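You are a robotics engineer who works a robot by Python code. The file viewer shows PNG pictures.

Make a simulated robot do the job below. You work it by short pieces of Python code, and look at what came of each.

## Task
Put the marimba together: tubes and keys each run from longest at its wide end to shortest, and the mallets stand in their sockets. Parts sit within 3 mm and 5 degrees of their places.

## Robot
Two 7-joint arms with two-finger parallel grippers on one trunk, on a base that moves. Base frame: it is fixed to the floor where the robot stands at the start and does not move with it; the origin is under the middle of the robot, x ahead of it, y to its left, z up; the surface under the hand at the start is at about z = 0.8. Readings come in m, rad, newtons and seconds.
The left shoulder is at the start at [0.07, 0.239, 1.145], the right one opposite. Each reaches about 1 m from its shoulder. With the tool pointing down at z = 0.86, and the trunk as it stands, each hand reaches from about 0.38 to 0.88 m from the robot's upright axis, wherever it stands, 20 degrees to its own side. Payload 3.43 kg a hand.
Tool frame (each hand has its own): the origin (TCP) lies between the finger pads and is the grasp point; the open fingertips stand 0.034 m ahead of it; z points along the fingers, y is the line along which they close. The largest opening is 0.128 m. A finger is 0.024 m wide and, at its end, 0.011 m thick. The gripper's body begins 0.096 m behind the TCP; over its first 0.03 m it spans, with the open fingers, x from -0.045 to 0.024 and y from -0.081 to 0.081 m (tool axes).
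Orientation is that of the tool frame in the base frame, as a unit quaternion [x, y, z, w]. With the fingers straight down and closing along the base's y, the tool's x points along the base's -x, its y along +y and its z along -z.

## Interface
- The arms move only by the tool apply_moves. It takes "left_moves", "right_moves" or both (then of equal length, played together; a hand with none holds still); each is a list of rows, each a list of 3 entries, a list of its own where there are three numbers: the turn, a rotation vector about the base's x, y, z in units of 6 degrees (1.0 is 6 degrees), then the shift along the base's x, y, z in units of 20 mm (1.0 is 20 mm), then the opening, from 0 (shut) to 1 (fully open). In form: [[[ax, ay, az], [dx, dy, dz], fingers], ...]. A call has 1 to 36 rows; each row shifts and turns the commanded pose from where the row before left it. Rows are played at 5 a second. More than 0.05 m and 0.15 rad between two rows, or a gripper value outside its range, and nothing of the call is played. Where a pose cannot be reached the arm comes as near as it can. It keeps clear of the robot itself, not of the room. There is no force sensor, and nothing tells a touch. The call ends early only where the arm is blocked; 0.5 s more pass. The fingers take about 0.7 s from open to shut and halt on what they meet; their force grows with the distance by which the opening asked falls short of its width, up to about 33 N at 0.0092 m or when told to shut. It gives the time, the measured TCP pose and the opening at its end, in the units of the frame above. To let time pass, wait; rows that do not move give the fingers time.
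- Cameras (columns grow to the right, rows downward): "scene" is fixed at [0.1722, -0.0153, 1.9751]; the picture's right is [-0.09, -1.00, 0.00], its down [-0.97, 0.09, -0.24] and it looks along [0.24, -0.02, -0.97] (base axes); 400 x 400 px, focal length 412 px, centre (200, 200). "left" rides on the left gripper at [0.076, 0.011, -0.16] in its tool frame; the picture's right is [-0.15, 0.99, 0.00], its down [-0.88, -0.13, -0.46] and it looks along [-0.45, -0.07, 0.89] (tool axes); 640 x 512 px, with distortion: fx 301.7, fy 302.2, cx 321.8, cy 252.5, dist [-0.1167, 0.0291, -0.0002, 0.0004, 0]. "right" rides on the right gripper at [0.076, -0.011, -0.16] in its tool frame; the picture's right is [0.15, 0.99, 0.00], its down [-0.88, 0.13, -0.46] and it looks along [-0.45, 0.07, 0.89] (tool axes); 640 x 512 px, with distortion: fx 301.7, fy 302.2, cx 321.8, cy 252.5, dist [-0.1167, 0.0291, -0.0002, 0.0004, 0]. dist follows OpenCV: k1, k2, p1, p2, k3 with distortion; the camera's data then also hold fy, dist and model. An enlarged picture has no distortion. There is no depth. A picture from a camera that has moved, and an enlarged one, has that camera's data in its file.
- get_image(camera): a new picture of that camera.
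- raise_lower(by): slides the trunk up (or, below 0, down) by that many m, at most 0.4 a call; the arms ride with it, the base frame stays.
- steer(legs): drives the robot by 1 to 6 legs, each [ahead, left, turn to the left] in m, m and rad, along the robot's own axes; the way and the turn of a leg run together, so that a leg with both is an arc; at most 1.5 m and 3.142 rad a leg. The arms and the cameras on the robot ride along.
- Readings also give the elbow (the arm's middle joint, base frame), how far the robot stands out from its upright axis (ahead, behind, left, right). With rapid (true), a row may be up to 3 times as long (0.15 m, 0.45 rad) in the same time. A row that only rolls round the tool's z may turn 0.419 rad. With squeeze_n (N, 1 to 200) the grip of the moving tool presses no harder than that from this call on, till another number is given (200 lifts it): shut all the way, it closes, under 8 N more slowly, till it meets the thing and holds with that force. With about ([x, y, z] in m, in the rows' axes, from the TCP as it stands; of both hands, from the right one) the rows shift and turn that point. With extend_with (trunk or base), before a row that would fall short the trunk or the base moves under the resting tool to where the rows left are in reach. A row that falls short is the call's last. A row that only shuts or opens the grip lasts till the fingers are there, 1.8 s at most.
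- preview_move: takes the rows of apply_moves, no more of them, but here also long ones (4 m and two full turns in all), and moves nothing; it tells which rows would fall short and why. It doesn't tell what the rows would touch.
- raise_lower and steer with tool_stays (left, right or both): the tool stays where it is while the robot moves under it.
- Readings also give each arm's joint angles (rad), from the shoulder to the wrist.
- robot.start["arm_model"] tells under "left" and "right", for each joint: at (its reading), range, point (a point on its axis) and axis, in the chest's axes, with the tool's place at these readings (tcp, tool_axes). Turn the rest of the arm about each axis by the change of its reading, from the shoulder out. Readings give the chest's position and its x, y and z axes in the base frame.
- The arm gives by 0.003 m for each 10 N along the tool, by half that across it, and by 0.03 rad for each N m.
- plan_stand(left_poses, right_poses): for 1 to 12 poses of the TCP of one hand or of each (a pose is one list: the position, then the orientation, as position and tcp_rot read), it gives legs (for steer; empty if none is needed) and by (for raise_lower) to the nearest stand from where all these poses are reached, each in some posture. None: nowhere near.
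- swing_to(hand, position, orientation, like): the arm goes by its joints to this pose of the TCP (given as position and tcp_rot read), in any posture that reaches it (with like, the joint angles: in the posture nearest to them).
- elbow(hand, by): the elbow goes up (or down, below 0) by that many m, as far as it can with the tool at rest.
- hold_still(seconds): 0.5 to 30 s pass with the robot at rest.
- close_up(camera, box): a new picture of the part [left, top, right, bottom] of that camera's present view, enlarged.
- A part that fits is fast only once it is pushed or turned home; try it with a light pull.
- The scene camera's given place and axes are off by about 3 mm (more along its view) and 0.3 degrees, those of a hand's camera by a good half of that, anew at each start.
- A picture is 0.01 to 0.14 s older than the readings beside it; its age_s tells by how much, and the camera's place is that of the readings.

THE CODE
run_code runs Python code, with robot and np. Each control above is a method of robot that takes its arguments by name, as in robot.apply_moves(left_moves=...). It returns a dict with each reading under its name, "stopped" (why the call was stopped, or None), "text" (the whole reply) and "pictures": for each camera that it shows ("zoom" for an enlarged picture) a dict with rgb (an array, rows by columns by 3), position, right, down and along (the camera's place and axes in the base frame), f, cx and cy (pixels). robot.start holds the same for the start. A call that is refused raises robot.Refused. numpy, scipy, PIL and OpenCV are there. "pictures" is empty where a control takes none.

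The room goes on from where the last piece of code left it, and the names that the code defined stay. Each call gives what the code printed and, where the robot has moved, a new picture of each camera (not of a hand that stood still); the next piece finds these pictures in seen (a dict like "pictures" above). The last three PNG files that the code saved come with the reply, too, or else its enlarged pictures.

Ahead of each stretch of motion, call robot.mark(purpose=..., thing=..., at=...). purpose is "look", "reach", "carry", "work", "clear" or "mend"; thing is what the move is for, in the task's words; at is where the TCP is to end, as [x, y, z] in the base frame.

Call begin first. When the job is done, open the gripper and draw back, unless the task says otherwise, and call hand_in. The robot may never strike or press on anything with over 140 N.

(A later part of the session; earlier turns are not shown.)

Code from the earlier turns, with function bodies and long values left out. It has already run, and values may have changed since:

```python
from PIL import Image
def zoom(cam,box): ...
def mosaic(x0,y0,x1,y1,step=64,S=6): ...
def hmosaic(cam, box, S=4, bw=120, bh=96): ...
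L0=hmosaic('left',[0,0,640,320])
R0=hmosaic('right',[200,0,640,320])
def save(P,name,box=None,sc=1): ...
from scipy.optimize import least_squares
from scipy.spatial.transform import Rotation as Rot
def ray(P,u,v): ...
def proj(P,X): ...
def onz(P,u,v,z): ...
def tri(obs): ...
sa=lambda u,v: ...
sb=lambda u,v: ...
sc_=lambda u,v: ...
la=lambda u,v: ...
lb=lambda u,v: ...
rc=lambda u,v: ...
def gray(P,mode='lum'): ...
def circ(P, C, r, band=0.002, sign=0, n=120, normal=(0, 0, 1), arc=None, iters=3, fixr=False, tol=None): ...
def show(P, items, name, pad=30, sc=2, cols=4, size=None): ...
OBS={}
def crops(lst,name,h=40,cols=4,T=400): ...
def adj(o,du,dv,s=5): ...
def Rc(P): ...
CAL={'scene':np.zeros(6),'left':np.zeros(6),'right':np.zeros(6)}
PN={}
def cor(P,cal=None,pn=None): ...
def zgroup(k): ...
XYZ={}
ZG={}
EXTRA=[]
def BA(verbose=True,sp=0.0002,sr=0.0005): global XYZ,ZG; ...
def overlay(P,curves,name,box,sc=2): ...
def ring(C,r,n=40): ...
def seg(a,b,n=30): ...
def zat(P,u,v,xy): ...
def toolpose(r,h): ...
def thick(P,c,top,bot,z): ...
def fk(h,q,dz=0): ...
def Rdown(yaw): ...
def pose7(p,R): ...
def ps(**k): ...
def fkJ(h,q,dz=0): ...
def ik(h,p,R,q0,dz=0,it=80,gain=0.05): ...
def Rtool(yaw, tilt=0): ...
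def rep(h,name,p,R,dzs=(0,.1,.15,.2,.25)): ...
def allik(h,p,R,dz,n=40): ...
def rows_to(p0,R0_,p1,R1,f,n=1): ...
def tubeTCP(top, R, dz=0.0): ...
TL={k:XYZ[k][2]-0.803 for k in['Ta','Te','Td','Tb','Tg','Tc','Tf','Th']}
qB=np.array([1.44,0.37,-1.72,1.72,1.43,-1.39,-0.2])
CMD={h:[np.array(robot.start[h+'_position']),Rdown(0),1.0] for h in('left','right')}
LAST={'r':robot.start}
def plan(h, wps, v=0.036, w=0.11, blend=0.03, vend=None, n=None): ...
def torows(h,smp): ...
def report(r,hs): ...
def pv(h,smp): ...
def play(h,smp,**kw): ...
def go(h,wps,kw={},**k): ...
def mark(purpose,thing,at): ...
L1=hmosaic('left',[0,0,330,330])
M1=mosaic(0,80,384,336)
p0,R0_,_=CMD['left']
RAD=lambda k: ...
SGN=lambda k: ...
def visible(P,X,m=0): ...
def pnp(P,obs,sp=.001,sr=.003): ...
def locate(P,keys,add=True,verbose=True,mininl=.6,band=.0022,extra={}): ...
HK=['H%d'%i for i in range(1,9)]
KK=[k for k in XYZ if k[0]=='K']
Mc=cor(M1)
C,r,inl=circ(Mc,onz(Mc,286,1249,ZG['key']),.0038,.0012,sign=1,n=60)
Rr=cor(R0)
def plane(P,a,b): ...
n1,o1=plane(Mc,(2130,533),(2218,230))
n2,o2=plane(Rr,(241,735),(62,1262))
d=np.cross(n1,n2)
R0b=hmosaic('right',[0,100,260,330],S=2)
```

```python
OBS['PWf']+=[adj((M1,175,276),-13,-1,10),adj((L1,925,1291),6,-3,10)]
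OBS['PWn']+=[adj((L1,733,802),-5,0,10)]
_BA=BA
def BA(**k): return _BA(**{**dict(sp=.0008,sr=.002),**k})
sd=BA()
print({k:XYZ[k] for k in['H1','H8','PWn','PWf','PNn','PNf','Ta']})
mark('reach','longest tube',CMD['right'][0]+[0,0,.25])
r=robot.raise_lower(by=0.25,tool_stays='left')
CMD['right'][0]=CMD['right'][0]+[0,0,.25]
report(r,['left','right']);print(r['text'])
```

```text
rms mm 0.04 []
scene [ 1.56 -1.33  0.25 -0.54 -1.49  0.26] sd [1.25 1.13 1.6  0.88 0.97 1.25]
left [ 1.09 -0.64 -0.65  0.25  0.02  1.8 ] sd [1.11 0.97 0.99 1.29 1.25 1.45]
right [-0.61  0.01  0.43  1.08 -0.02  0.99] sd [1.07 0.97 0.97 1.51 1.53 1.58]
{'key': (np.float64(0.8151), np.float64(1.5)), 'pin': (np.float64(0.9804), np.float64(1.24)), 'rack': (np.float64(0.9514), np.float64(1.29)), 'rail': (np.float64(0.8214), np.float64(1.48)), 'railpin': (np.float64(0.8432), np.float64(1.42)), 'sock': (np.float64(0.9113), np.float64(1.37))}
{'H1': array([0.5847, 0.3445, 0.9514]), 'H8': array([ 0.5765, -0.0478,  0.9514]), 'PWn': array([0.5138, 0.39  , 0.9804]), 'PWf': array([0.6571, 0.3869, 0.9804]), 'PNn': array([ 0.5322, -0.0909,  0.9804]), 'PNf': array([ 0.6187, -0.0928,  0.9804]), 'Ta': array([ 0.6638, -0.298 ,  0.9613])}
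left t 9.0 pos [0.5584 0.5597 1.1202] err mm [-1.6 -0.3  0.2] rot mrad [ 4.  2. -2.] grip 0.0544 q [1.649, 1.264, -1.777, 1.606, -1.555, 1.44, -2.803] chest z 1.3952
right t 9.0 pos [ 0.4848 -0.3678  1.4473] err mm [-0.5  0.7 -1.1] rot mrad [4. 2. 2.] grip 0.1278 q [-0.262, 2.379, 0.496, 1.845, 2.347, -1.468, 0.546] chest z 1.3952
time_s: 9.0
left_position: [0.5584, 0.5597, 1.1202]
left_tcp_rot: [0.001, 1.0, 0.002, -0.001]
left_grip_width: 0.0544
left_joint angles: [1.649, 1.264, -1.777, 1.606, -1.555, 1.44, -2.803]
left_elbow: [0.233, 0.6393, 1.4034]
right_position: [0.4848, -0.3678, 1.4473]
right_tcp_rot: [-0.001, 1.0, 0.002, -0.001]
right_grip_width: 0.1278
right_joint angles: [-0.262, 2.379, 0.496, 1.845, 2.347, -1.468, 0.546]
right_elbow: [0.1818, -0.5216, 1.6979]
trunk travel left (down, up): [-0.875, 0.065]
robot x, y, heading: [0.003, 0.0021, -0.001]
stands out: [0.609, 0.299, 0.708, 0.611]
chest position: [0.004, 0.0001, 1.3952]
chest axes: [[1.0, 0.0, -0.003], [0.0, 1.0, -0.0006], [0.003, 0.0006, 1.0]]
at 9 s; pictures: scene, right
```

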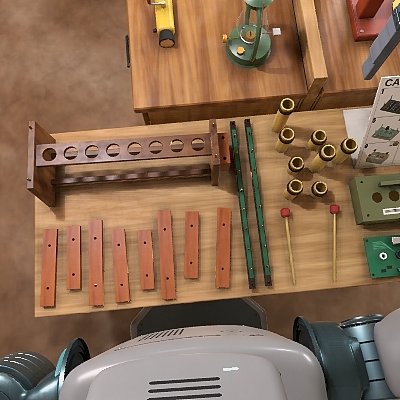

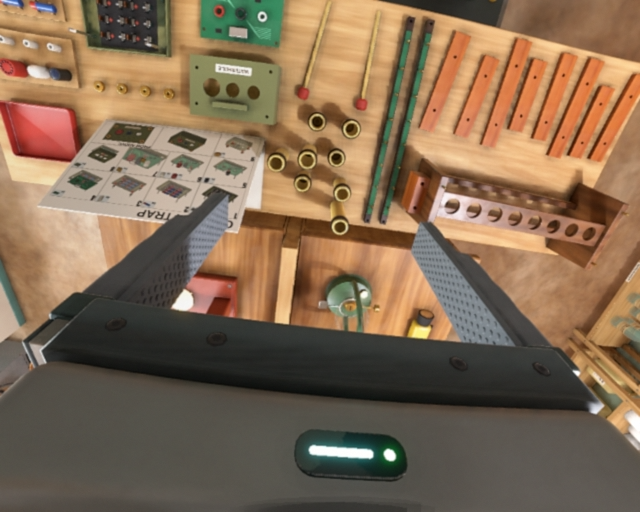

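```python
def hpic(cam,box,id,S=4):
    P=hmosaic(cam,box,S=S);P['id']=id;P['cam']=cam;return P
R1=hpic('right',[240,0,640,290],'R1')
TK=list(TL)
locate(R1,HK+KK+['KAn']+TK+['R1f','R1n','R2f','R2n','Sn','Sf'],band=.003)
M1c=cor(M1)
for k in TK:
    C,r_,inl=circ(M1c,XYZ[k],.01415,.0012,sign=1)
    if k=='Tc':print(k,C,r_,inl)
sd=BA()
DZ=.25
def box_pts(lo,hi,s=.006):
    g=[np.linspace(a,b,max(2,int((b-a)/s)+1)) for a,b in zip(lo,hi)]
    X=np.stack(np.meshgrid(*g,indexing='ij'),-1).reshape(-1,3)
    return X[(np.isclose(X,lo)|np.isclose(X,hi)).any(1)]
def grip_pts(w,h='right'):
    A=[]
    for s in(1,-1):
        for lo,hi in(([-.012,w/2,.0],[.012,w/2+.012,.034]),([-.013,w/2,-.05],[.013,w/2+.019,0]),([-.016,w/2,-.096],[.016,w/2+.026,-.05])):
            A.append(box_pts(lo,hi,.004)*[1,s,1])
    A.append(box_pts([-.045,-.085,-.19],[.035,.085,-.096],.01))
    A.append(box_pts([.05,-.035,-.2],[.1,.035,-.145],.01))
    return np.vstack(A)
def dbox(X,lo,hi):
    d=np.maximum(np.array(lo)-X,X-np.array(hi));return np.linalg.norm(np.maximum(d,0),axis=1)+np.minimum(d.max(1),0)
def dcyl(X,c,r,z0,z1):
    d=np.stack([np.linalg.norm(X[:,:2]-c[:2],axis=1)-r,np.maximum(z0-X[:,2],X[:,2]-z1)],1);return np.linalg.norm(np.maximum(d,0),axis=1)+np.minimum(d.max(1),0)
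def clear(X,skip=()):
    o={}
    u=np.array([.644,0,1]);u/=np.linalg.norm(u);n=np.array([u[2],0,-u[0]]);Y=X-[.5087,0,.82]
    o['card']=dbox(np.stack([Y@u,X[:,1],Y@n],1),[-.02,-.9,0],[.36,-.505,.005]).min()
    o['box']=dbox(X,[.36,-.72,.8],[.5,-.475,.87]).min()
    o['table']=(X[:,2]-.802).min()
    for k in TK:
        if k in skip or k in DONE:continue
        c=XYZ[k];o[k]=min(dcyl(X,c,.018,.8,c[2]).min(),dcyl(X,c,.022,c[2]-.02,c[2]-.01).min())
    o['wide']=dbox(X,[.49,.378,.8],[.68,.399,.965]).min();o['narrow']=dbox(X,[.51,-.101,.8],[.64,-.082,.965]).min()
    o['pins']=min(dcyl(X,XYZ[k],.003,.96,.981).min() for k in('PWn','PWf','PNn','PNf'))
    o['rack']=dbox(X,[.548,-.09,.94],[.615,.38,ZG['rack']]).min()
    for i,k in enumerate(TK):
        if k in DONE and k not in skip:
            c=XYZ['H%d'%(i+1)];o['u%d'%(i+1)]=min(dcyl(X,c,.018,.9,c[2]+.02).min(),dcyl(X,c,.022,c[2],c[2]+.01).min())
    return o
DONE=[]
def worst(o,n=3):return [(k,round(float(v)*1000)) for k,v in sorted(o.items(),key=lambda a:a[1])[:n]]
for j,(k,t) in enumerate(zip(TK,(-30,-25,-15,0,0,0,0,0))):
    for yaw in(0,30,45,60,90):
        R=Rtool(yaw,t);p=tubeTCP(XYZ[k],R,.001)
        q,e,m,_=ik('right',p,R,qB,DZ)
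        print(k,yaw,worst(clear(grip_pts(.06)@R.T+p,[k])),round(m,2),e<1e-3)
    DONE.append(k)
DONE=[]
R=Rtool(45,-30);pA=tubeTCP(XYZ['Ta'],R)+[0,0,.10]
qT=ik('right',pA,R,qB,DZ)[0];print(pA,qT)
q0=np.array(LAST['r']['right_joint angles'])
for s in np.linspace(0,1,11):
    pos,Rt,pts,_=fkJ('right',q0+(qT-q0)*s,DZ);print(pos,pts[3],Rt[:,2])
```

```text
R1 pose corr [-0.8 -0.3 -1.9 -0.1 -0.9 -1.9] n 38 rms 0.1 {} ['H1', 'H2', 'H3', 'H4', 'H5', 'H6', 'H7', 'H8', 'KAf', 'KBf', 'KBn', 'KCf', 'KCn', 'KDf', 'KDn', 'KEf', 'KEn', 'KFf', 'KFn', 'KGf', 'KGn', 'KHf', 'KHn', 'KAn', 'Ta', 'Te', 'Td', 'Tb', 'Tg', 'Tc', 'Tf', 'Th', 'R1f', 'R1n', 'R2f', 'R2n', 'Sn', 'Sf']
Tc [ 0.5979 -0.3999  0.881 ] 0.015504610170532094 0.3416666666666667
rms mm 0.048 []
scene [ 2.04 -1.85  1.61 -1.03 -2.37  0.41] sd [1.14 1.04 1.41 0.69 0.79 1.2 ]
left [ 0.98 -0.59 -0.63  0.56 -0.06  1.96] sd [1.07 0.96 0.97 1.25 1.24 1.44]
right [-0.31 -0.11  0.27  1.35  0.2   0.53] sd [1.02 0.94 0.96 1.24 1.26 1.41]
{'key': (np.float64(0.8161), np.float64(1.44)), 'pin': (np.float64(0.9809), np.float64(1.22)), 'rack': (np.float64(0.952), np.float64(1.26)), 'rail': (np.float64(0.8222), np.float64(1.42)), 'railpin': (np.float64(0.8439), np.float64(1.39)), 'sock': (np.float64(0.9119), np.float64(1.32))}
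Ta 0 [('Tb', 54), ('Tc', 87), ('Te', 100)] 0.65 True
Ta 30 [('Tb', 44), ('card', 91), ('Tc', 102)] 0.75 True
Ta 45 [('Tb', 37), ('card', 73), ('Te', 107)] 0.84 True
Ta 60 [('Tb', 32), ('card', 55), ('Te', 105)] 0.96 True
Ta 90 [('card', 9), ('Tb', 30), ('Te', 96)] 0.9 True
Te 0 [('Td', 9), ('Tf', 53), ('Tb', 62)] 0.4 True
Te 30 [('Td', 8), ('Tc', 56), ('Tf', 58)] 0.51 True
Te 45 [('Td', 13), ('Tc', 51), ('Tg', 62)] 0.59 True
Te 60 [('Td', 21), ('Tc', 47), ('Tg', 64)] 0.68 True
Te 90 [('Td', 38), ('card', 41), ('Tc', 41)] 0.87 True
Td 0 [('card', 7), ('Tc', 39), ('box', 53)] 0.66 True
Td 30 [('card', 5), ('Tc', 52), ('box', 57)] 0.74 True
Td 45 [('card', 8), ('box', 51), ('Tc', 59)] 0.8 True
Td 60 [('card', 6), ('box', 46), ('Tc', 58)] 0.86 True
Td 90 [('card', 8), ('box', 37), ('Tc', 44)] 0.92 True
Tb 0 [('Tc', 39), ('Tf', 48), ('table', 88)] 0.78 True
Tb 30 [('Tc', 40), ('Tf', 52), ('table', 88)] 0.79 True
Tb 45 [('Tf', 45), ('Tc', 46), ('table', 88)] 0.79 True
Tb 60 [('Tf', 36), ('Tc', 56), ('Tg', 83)] 0.8 True
Tb 90 [('Tf', 26), ('Tc', 71), ('Tg', 83)] 0.81 True
Tg 0 [('Th', 27), ('Tf', 43), ('table', 75)] 0.47 True
Tg 30 [('Tf', 26), ('Th', 28), ('table', 75)] 0.47 True
Tg 45 [('Tf', 18), ('Th', 34), ('table', 75)] 0.47 True
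Tg 60 [('Tf', 16), ('Th', 43), ('table', 75)] 0.47 True
Tg 90 [('Tf', 16), ('Th', 58), ('table', 75)] 0.47 True
Tc 0 [('card', 23), ('Tf', 45), ('table', 61)] 0.86 True
Tc 30 [('card', 19), ('Tf', 36), ('table', 61)] 0.87 True
Tc 45 [('card', 23), ('Tf', 38), ('table', 61)] 0.87 True
Tc 60 [('card', 35), ('Tf', 36), ('table', 61)] 0.87 True
Tc 90 [('card', 18), ('Tf', 46), ('table', 61)] 0.85 True
Tf 0 [('Th', 43), ('table', 49), ('card', 102)] 0.74 True
Tf 30 [('table', 49), ('Th', 61), ('card', 109)] 0.74 True
Tf 45 [('table', 49), ('Th', 62), ('card', 105)] 0.74 True
Tf 60 [('table', 49), ('Th', 54), ('card', 111)] 0.74 True
Tf 90 [('Th', 35), ('table', 49), ('card', 107)] 0.74 True
Th 0 [('table', 36), ('box', 44), ('card', 94)] 0.59 True
Th 30 [('table', 36), ('box', 44), ('card', 93)] 0.59 True
Th 45 [('table', 36), ('box', 49), ('card', 94)] 0.59 True
Th 60 [('table', 36), ('box', 57), ('card', 95)] 0.59 True
Th 90 [('table', 36), ('box', 80), ('card', 105)] 0.59 True
[ 0.6543 -0.306   1.0735] [ 1.2883  1.0419 -1.5038  1.7851  1.4185 -0.9073 -0.0437]
[ 0.4807 -0.368   1.4514] [ 0.1799 -0.5237  1.6982] [ 0.0035 -0.0005 -1.    ]
[ 0.4767 -0.452   1.4384] [ 0.1296 -0.5677  1.666 ] [ 0.1096  0.0418 -0.9931]
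[ 0.4685 -0.5205  1.4056] [ 0.0911 -0.6047  1.6203] [ 0.1934  0.0843 -0.9775]
[ 0.4642 -0.5673  1.3556] [ 0.0678 -0.6338  1.5654] [ 0.256   0.1308 -0.9578]
[ 0.4697 -0.5885  1.2949] [ 0.0617 -0.6543  1.5062] [ 0.2993  0.1818 -0.9367]
[ 0.4875 -0.5834  1.2318] [ 0.0733 -0.6656  1.4482] [ 0.3262  0.2349 -0.9157]
[ 0.5162 -0.554   1.1743] [ 0.1013 -0.6678  1.3967] [ 0.3394  0.2853 -0.8963]
[ 0.552  -0.5048  1.1282] [ 0.1428 -0.6609  1.3564] [ 0.343   0.3272 -0.8805]
[ 0.5897 -0.4422  1.0966] [ 0.1939 -0.6456  1.3308] [ 0.3421  0.355  -0.8701]
[ 0.6247 -0.3735  1.0791] [ 0.2499 -0.6226  1.322 ] [ 0.3433  0.3644 -0.8657]
[ 0.6543 -0.306   1.0735] [ 0.3057 -0.5927  1.3306] [ 0.3536  0.3536 -0.866 ]
at 9 s; pictures: 353_zoom.png, 354_zoom.png, 355_zoom.png
```

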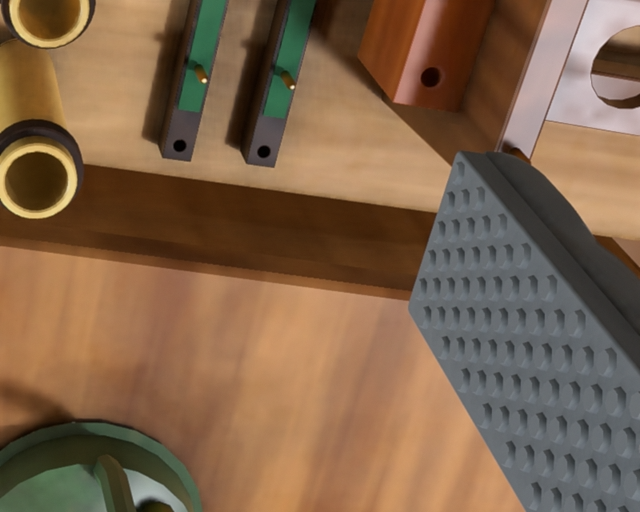

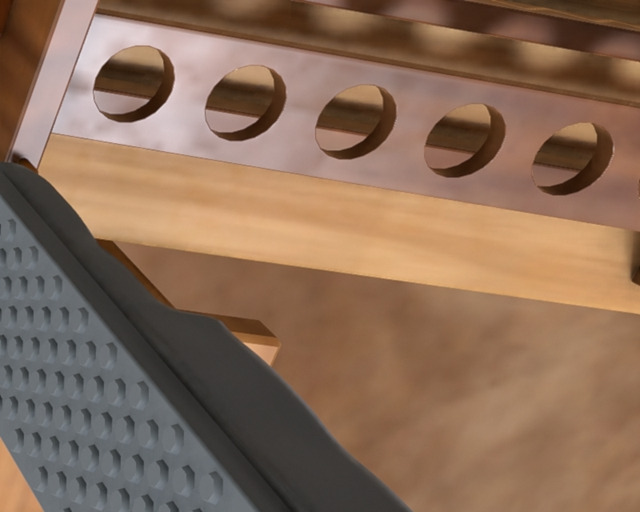

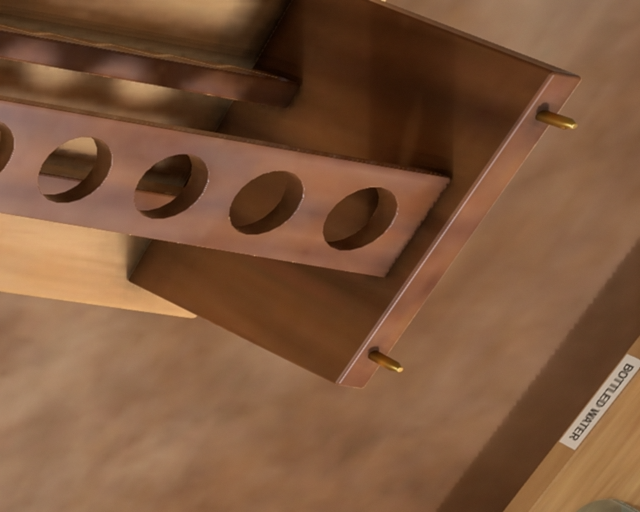

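```python
R=Rtool(45,-30);pA=tubeTCP(XYZ['Ta'],R)+[-.02,0,.19]
qT=ik('right',pA,R,qB,DZ)[0];print(pA,qT)
mark('reach','longest tube',pA)
try:
    r=robot.swing_to(hand='right',position=pA.tolist(),orientation=Rot.from_matrix(R).as_quat().tolist(),like=qT.tolist())
    CMD['right']=[pA.copy(),R.copy(),1.0]
    report(r,['right']);print(r['text'])
except robot.Refused as e: print('refused',e)
```

```text
[ 0.6343 -0.306   1.1635] [ 1.4382  1.1014 -1.4757  1.8981  1.505  -1.0464  0.0098]
right t 15.0 pos [ 0.6338 -0.3064  1.1625] err mm [-0.5 -0.4 -1. ] rot mrad [-0.7  5.  -5.5] grip 0.1278 q [1.37, 1.105, -1.381, 1.913, 1.48, -1.086, 0.019] chest z 1.3964
time_s: 15.0
left_position: [0.5584, 0.5594, 1.1209]
left_tcp_rot: [0.001, 1.0, 0.002, -0.001]
left_grip_width: 0.0544
left_joint angles: [1.648, 1.264, -1.777, 1.607, -1.557, 1.436, -2.803]
left_elbow: [0.23, 0.6398, 1.4027]
right_position: [0.6338, -0.3064, 1.1625]
right_tcp_rot: [-0.367, 0.894, 0.099, 0.237]
right_grip_width: 0.1278
right_joint angles: [1.37, 1.105, -1.381, 1.913, 1.48, -1.086, 0.019]
right_elbow: [0.2887, -0.608, 1.3618]
trunk travel left (down, up): [-0.875, 0.065]
robot x, y, heading: [0.003, 0.0021, -0.001]
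stands out: [0.706, 0.299, 0.708, 0.685]
chest position: [0.0046, 0.0007, 1.3964]
chest axes: [[1.0, 0.0, -0.0035], [0.0, 1.0, -0.0004], [0.0035, 0.0004, 1.0]]
at 15 s; pictures: scene, right
```

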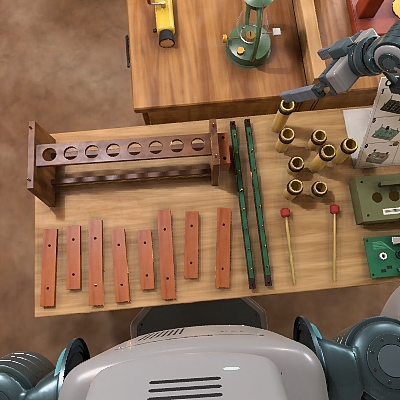

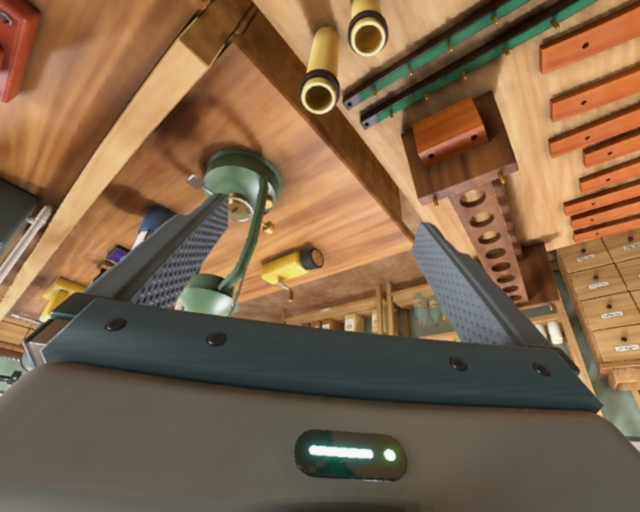

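```python
R2=hpic('right',[280,0,640,280],'R2')
OTH=['R1f','R1n','R2f','R2n','Sn','Sf']
locate(R2,HK[4:]+KK+['Ta','Tb']+OTH,band=.003)
sd=BA()
print({k:XYZ[k] for k in['H1','H8','Ta']})
def tiny(): Image.fromarray(np.zeros((8,8,3),np.uint8)).save('n.png')
R=Rtool(45,-30);pG=tubeTCP(XYZ['Ta'],R,.0)
mark('reach','longest tube',pG)
r=go('right',[(pG+[0,0,.06],R,.064),(pG,R,.064)],v=.03)
R3=hpic('right',[200,0,640,320],'R3');save(R3,'a.png')
```

```text
R2 pose corr [-0.8  3.2  3.6 -0.4  0.5 -0.4] n 18 rms 0.05 {} ['H5', 'H6', 'H7', 'H8', 'KAf', 'KBf', 'KCf', 'KDf', 'KEf', 'KFf', 'KGf', 'KHf', 'Ta', 'Tb', 'R1f', 'R2f', 'Sn', 'Sf']
rms mm 0.047 []
scene [ 3.48 -1.87  1.7  -1.25 -2.17  0.8 ] sd [1.14 0.97 1.5  0.66 0.77 1.13]
left [ 0.12 -0.67  0.39  0.64 -0.23  2.23] sd [0.99 0.93 0.9  1.25 1.23 1.44]
right [-2.22 -0.24  1.45  1.34  0.18  0.64] sd [1.05 0.82 0.96 1.08 1.16 1.24]
{'key': (np.float64(0.8142), np.float64(1.27)), 'pin': (np.float64(0.9793), np.float64(1.09)), 'rack': (np.float64(0.9503), np.float64(1.12)), 'rail': (np.float64(0.8204), np.float64(1.25)), 'railpin': (np.float64(0.8421), np.float64(1.23)), 'sock': (np.float64(0.9102), np.float64(1.16))}
{'H1': array([0.5848, 0.3432, 0.9503]), 'H8': array([ 0.5763, -0.049 ,  0.9503]), 'Ta': array([ 0.6635, -0.2992,  0.9599])}
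right t 17.3 pos [ 0.6532 -0.3094  0.973 ] err mm [-1.3 -1.2  1.2] rot mrad [2.6 0.5 6.2] grip 0.064 q [1.121, 0.997, -1.511, 1.686, 1.333, -0.761, -0.093] chest z 1.3938
at 17 s; pictures: scene, right, a.png
```

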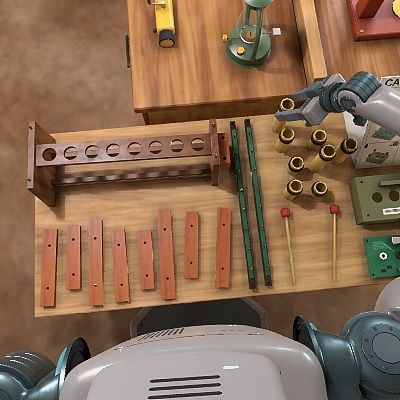

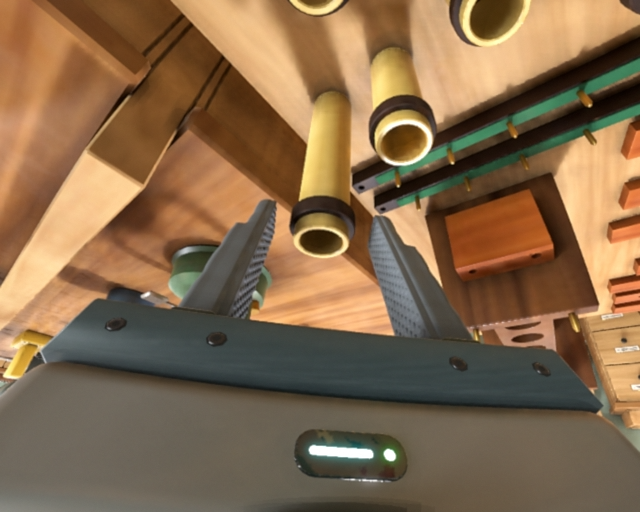

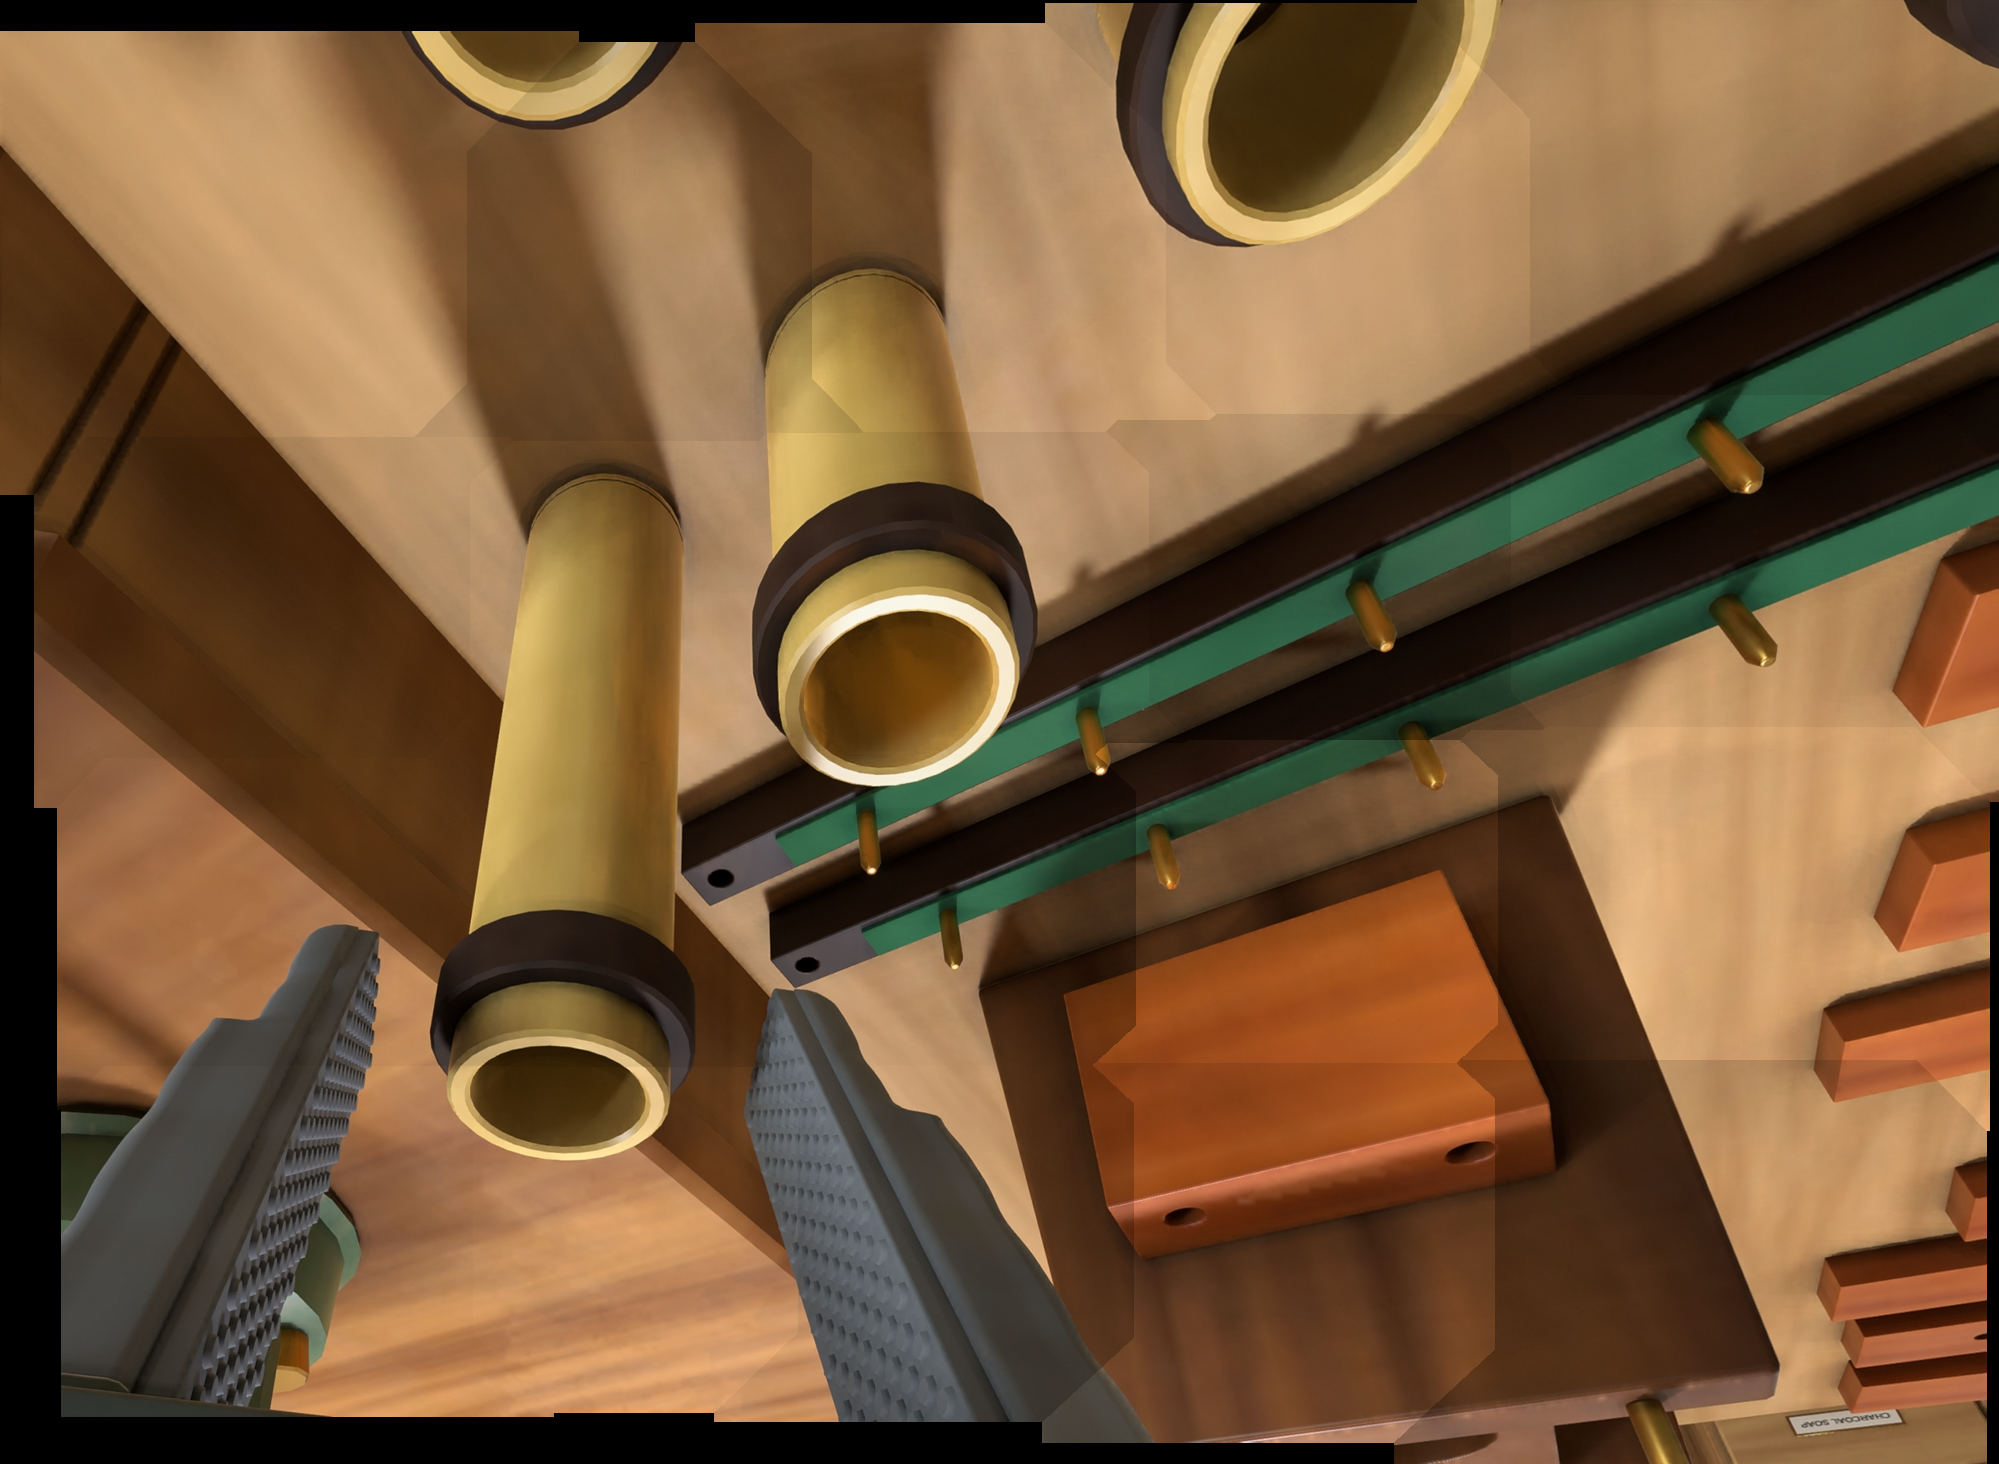

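```python
def mount(h):
    s=1 if h=='left' else -1
    az=np.radians(8.43)*s;ti=np.radians(27.1)
    al=np.array([-np.sin(ti)*np.cos(az),-np.sin(ti)*np.sin(az),np.cos(ti)]);ri=np.array([-np.sin(az),np.cos(az),0])
    return np.array([.0757,.0112*s,-.16]),np.stack([ri,np.cross(al,ri),al],1)
def toolcam(P,cal=None):
    # the picture's camera in the tool frame
    t,R=mount(P['cam']);d=CAL[P['cam']] if cal is None else cal
    R2=R@Rot.from_rotvec(d[3:]).as_matrix()
    Q=dict(P);Q.update(position=t+R@d[:3],right=R2[:,0],down=R2[:,1],along=R2[:,2]);return Q
def truetool(P):
    Q=cor(P);T=toolcam(P);R=Rc(Q)@Rc(T).T
    return Q['position']-R@T['position'],R
crops([(R3,379,932),(R3,774,990),(R3,745,1112),(R3,372,1060)],'a.png',h=30)
locate(R3,['Ta','Tb','R1f','R2f','Sn','Sf'],band=.003)
p,R=truetool(R3);print('true-cmd',(p-CMD['right'][0])*1000,Rot.from_matrix(R@CMD['right'][1].T).as_rotvec()*1000)
print('tube top in tool',R.T@(XYZ['Ta']-p)*1000,'planned',CMD['right'][1].T@(XYZ['Ta']-CMD['right'][0])*1000)
T=toolcam(R3)
for u,v in[(379,932),(774,990),(745,1112)]:
    o,d=ray(T,u,v);print((o+d*(.034-o[2])/d[2])*1000)
for P,pts in((L0,[(900+670/4,950+281/4),(900+825/4,950+775/4),(1750+345/4,850+231/4),(1750+349/4,850+763/4)]),(R0,[(722/4,850+218/4),(722/4,850+768/4),(850+438/4,950+258/4),(850+283/4,950+755/4)])):
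  for cal in(np.zeros(6),None):
    T=toolcam(P,cal);print(P['cam'],[((lambda o,d:o+d*(.034-o[2])/d[2])(*ray(T,u,v))*1000).round(1).tolist() for u,v in pts])
```

```text
R3 pose corr [ 0.4  0.4 -1.5  0.1  2.  -0.9] n 5 rms 0.05 {} ['Ta', 'Tb', 'R2f', 'Sn', 'Sf']
true-cmd [-2.7466 -0.4694  0.0479] [0.6675 1.3316 6.4657]
tube top in tool [-6.9457 -1.7238 17.8473] planned [-5.     -0.     16.6795]
[ 11.3141 -34.1584  34.    ]
[10.9497 32.4838 34.    ]
[-12.1053  32.5455  34.    ]
left [[10.7, -66.5, 34.0], [-13.4, -66.5, 34.0], [11.3, 64.2, 34.0], [-12.5, 64.2, 34.0]]
left [[11.6, -66.0, 34.0], [-12.4, -66.1, 34.0], [11.9, 64.2, 34.0], [-11.8, 64.2, 34.0]]
right [[11.2, -64.8, 34.0], [-13.4, -64.7, 34.0], [11.3, 67.4, 34.0], [-12.9, 67.6, 34.0]]
right [[11.2, -66.5, 34.0], [-13.2, -66.4, 34.0], [11.3, 64.7, 34.0], [-12.7, 64.8, 34.0]]
at 17 s; pictures: a.png
```

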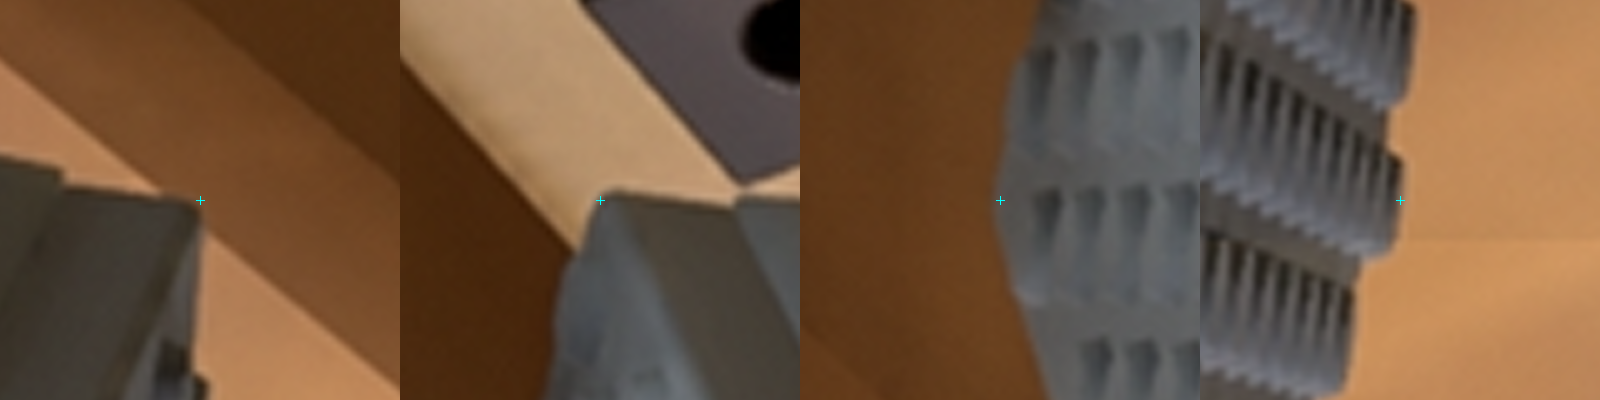

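```python
def fuse(P,pos,quat):
    t,Rm=mount(P['cam']);R=Rot.from_quat(quat).as_matrix()
    if 'raw' not in P:P['raw']=(np.array(P['position']),Rc(P))
    p1,R1_=P['raw'];p2=np.array(pos)+R@t;R2_=R@Rm
    Rf=Rot.from_rotvec(0.25*Rot.from_matrix(R1_@R2_.T).as_rotvec()).as_matrix()@R2_
    P.update(position=.4*p1+.6*p2,right=Rf[:,0],down=Rf[:,1],along=Rf[:,2])
fuse(L0,[0.5631,0.093,1.1333],[0,1,.001,-.001]);fuse(R0,[0.4846,-0.3691,1.1984],[0,1,.0015,-.001])
fuse(L1,[0.5584,0.5597,1.1205],[.001,1,.002,-.001]);fuse(R1,[0.4848,-0.3678,1.4473],[-.001,1,.002,-.001])
fuse(R2,[0.6338,-0.3064,1.1625],[-0.367,0.894,0.099,0.237]);fuse(R3,LAST['r']['right_position'],LAST['r']['right_tcp_rot'])
def hpic(cam,box,id,S=4):
    P=hmosaic(cam,box,S=S);P['id']=id;P['cam']=cam
    fuse(P,LAST['r'][cam+'_position'],LAST['r'][cam+'_tcp_rot']);P['cmd']=(CMD[cam][0].copy(),CMD[cam][1].copy());return P
FP=[(L0,[(900+670/4,950+281/4),(900+825/4,950+775/4),(1750+345/4,850+231/4),(1750+349/4,850+763/4)]),(R0,[(722/4,850+218/4),(722/4,850+768/4),(850+438/4,950+258/4),(850+283/4,950+755/4)])]
def fingers(cal,pts):
    r=[]
    for P,uv in FP:
        T=toolcam({k:P[k] for k in('cam','f','cx','cy')},cal[P['cam']])
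        X=np.array([(lambda o,d:o+d*(.033-o[2])/d[2])(*ray(T,u,v)) for u,v in uv])
        r+=[X[:,0].mean()/.0005,X[:,1].mean()/.0002,(X[:2,0].mean()-X[2:,0].mean())/.0002]
    return r
EXTRA[:]=[fingers]
def BA(**k): return _BA(**{**dict(sp=.0006,sr=.001),**k})
sd=BA();print({k:XYZ[k] for k in['H1','H8','Ta']})
p,R=truetool(R3);print('true-cmd',(p-CMD['right'][0])*1000,Rot.from_matrix(R@CMD['right'][1].T).as_rotvec()*1000)
inT=R.T@(XYZ['Ta']-p);print('tube top in tool',inT*1000)
def hold(h,f,n=1,**kw):
    return play(h,[(CMD[h][0],CMD[h][1],f/.128)]*n,**kw)
mark('reach','longest tube',CMD['right'][0])
r=hold('right',0.0)
Rp=Rtool(90,-30);LEN=XYZ['Ta'][2]-.801
inT[1]=0
pH=XYZ['H1']+[0,0,LEN+.010]-Rp@inT
p0,R0_=CMD['right'][:2];zc=pH[2]+.045
smp=plan('right',[([p0[0],p0[1],p0[2]+.11],R0_,None),([.63,-.22,zc],Rtool(60,-30),None),([pH[0],pH[1]-.03,zc],Rp,None),(pH,Rp,None)],blend=.04)
print(len(smp),pv('right',smp))
tubeX=np.vstack([ring([0,0,-z],.018,12) for z in np.linspace(0,LEN,12)])
print([worst(clear(tubeX+p+R@inT,['Ta']),1)[0] for p,R,f in smp])
```

```text
rms mm 0.049 []
scene [ 2.6  -2.33  2.55 -1.25 -2.31  2.03] sd [0.85 0.75 1.1  0.63 0.71 0.72]
left [ 1.03 -0.65  1.    0.29 -0.92  3.6 ] sd [0.27 0.41 0.79 0.82 0.8  0.82]
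right [-1.03 -0.63  1.85  0.7  -0.85  0.71] sd [0.26 0.4  0.81 0.68 0.76 0.7 ]
{'key': (np.float64(0.814), np.float64(0.71)), 'pin': (np.float64(0.979), np.float64(0.68)), 'rack': (np.float64(0.95), np.float64(0.68)), 'rail': (np.float64(0.8201), np.float64(0.71)), 'railpin': (np.float64(0.8418), np.float64(0.7)), 'sock': (np.float64(0.91), np.float64(0.69))}
{'H1': array([0.5859, 0.3439, 0.95  ]), 'H8': array([ 0.5769, -0.0482,  0.95  ]), 'Ta': array([ 0.6637, -0.2984,  0.9595])}
true-cmd [-1.899  -0.4427  0.1552] [1.492  1.2838 6.0476]
tube top in tool [-6.8031 -0.7396 18.3457]
right t 18.3 pos [ 0.6535 -0.3092  0.9726] err mm [-1.  -1.   0.8] rot mrad [-0.9  3.8  5.4] grip 0.0427 q [1.122, 0.995, -1.511, 1.684, 1.335, -0.764, -0.094] chest z 1.3938
25 every row is in reach
[('table', 8), ('Tb', 25), ('Tb', 25), ('Tb', 26), ('Tb', 39), ('Tb', 64), ('Tb', 93), ('narrow', 85), ('pins', 55), ('pins', 28), ('pins', 25), ('pins', 30), ('rack', 55), ('rack', 55), ('rack', 55), ('rack', 55), ('rack', 55), ('rack', 55), ('rack', 55), ('rack', 55), ('rack', 55), ('rack', 53), ('rack', 34), ('rack', 16), ('rack', 10)]
at 18 s; pictures: scene, right
```

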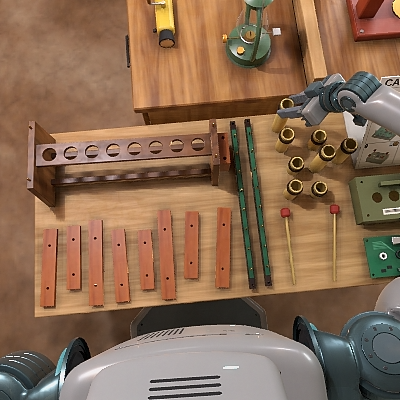

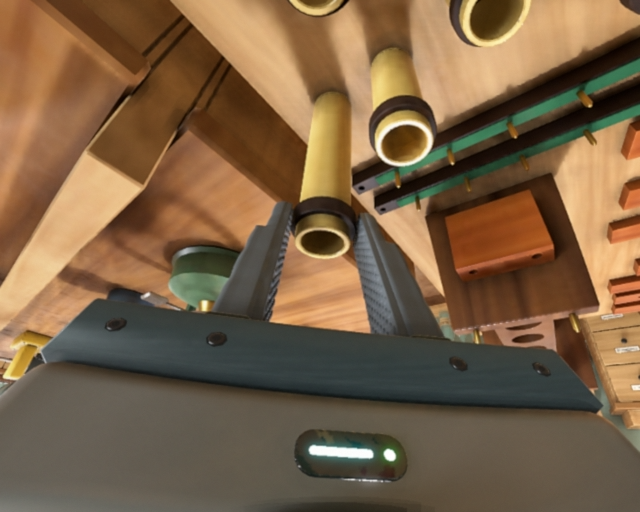

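```python
mark('carry','longest tube',pH)
r=play('right',smp)
R4=hpic('right',[200,0,460,300],'R4');save(R4,'a.png')
L2=hpic('left',[0,120,260,330],'L2');save(L2,'b.png')
```

```text
right t 24.8 pos [0.5859 0.329  1.1319] err mm [0.  0.2 0.9] rot mrad [-1.4  1.4  0.4] grip 0.0427 q [1.403, -0.222, -1.489, 1.138, 1.492, -1.096, -0.25] chest z 1.3971
at 25 s; pictures: scene, right, a.png, b.png
```

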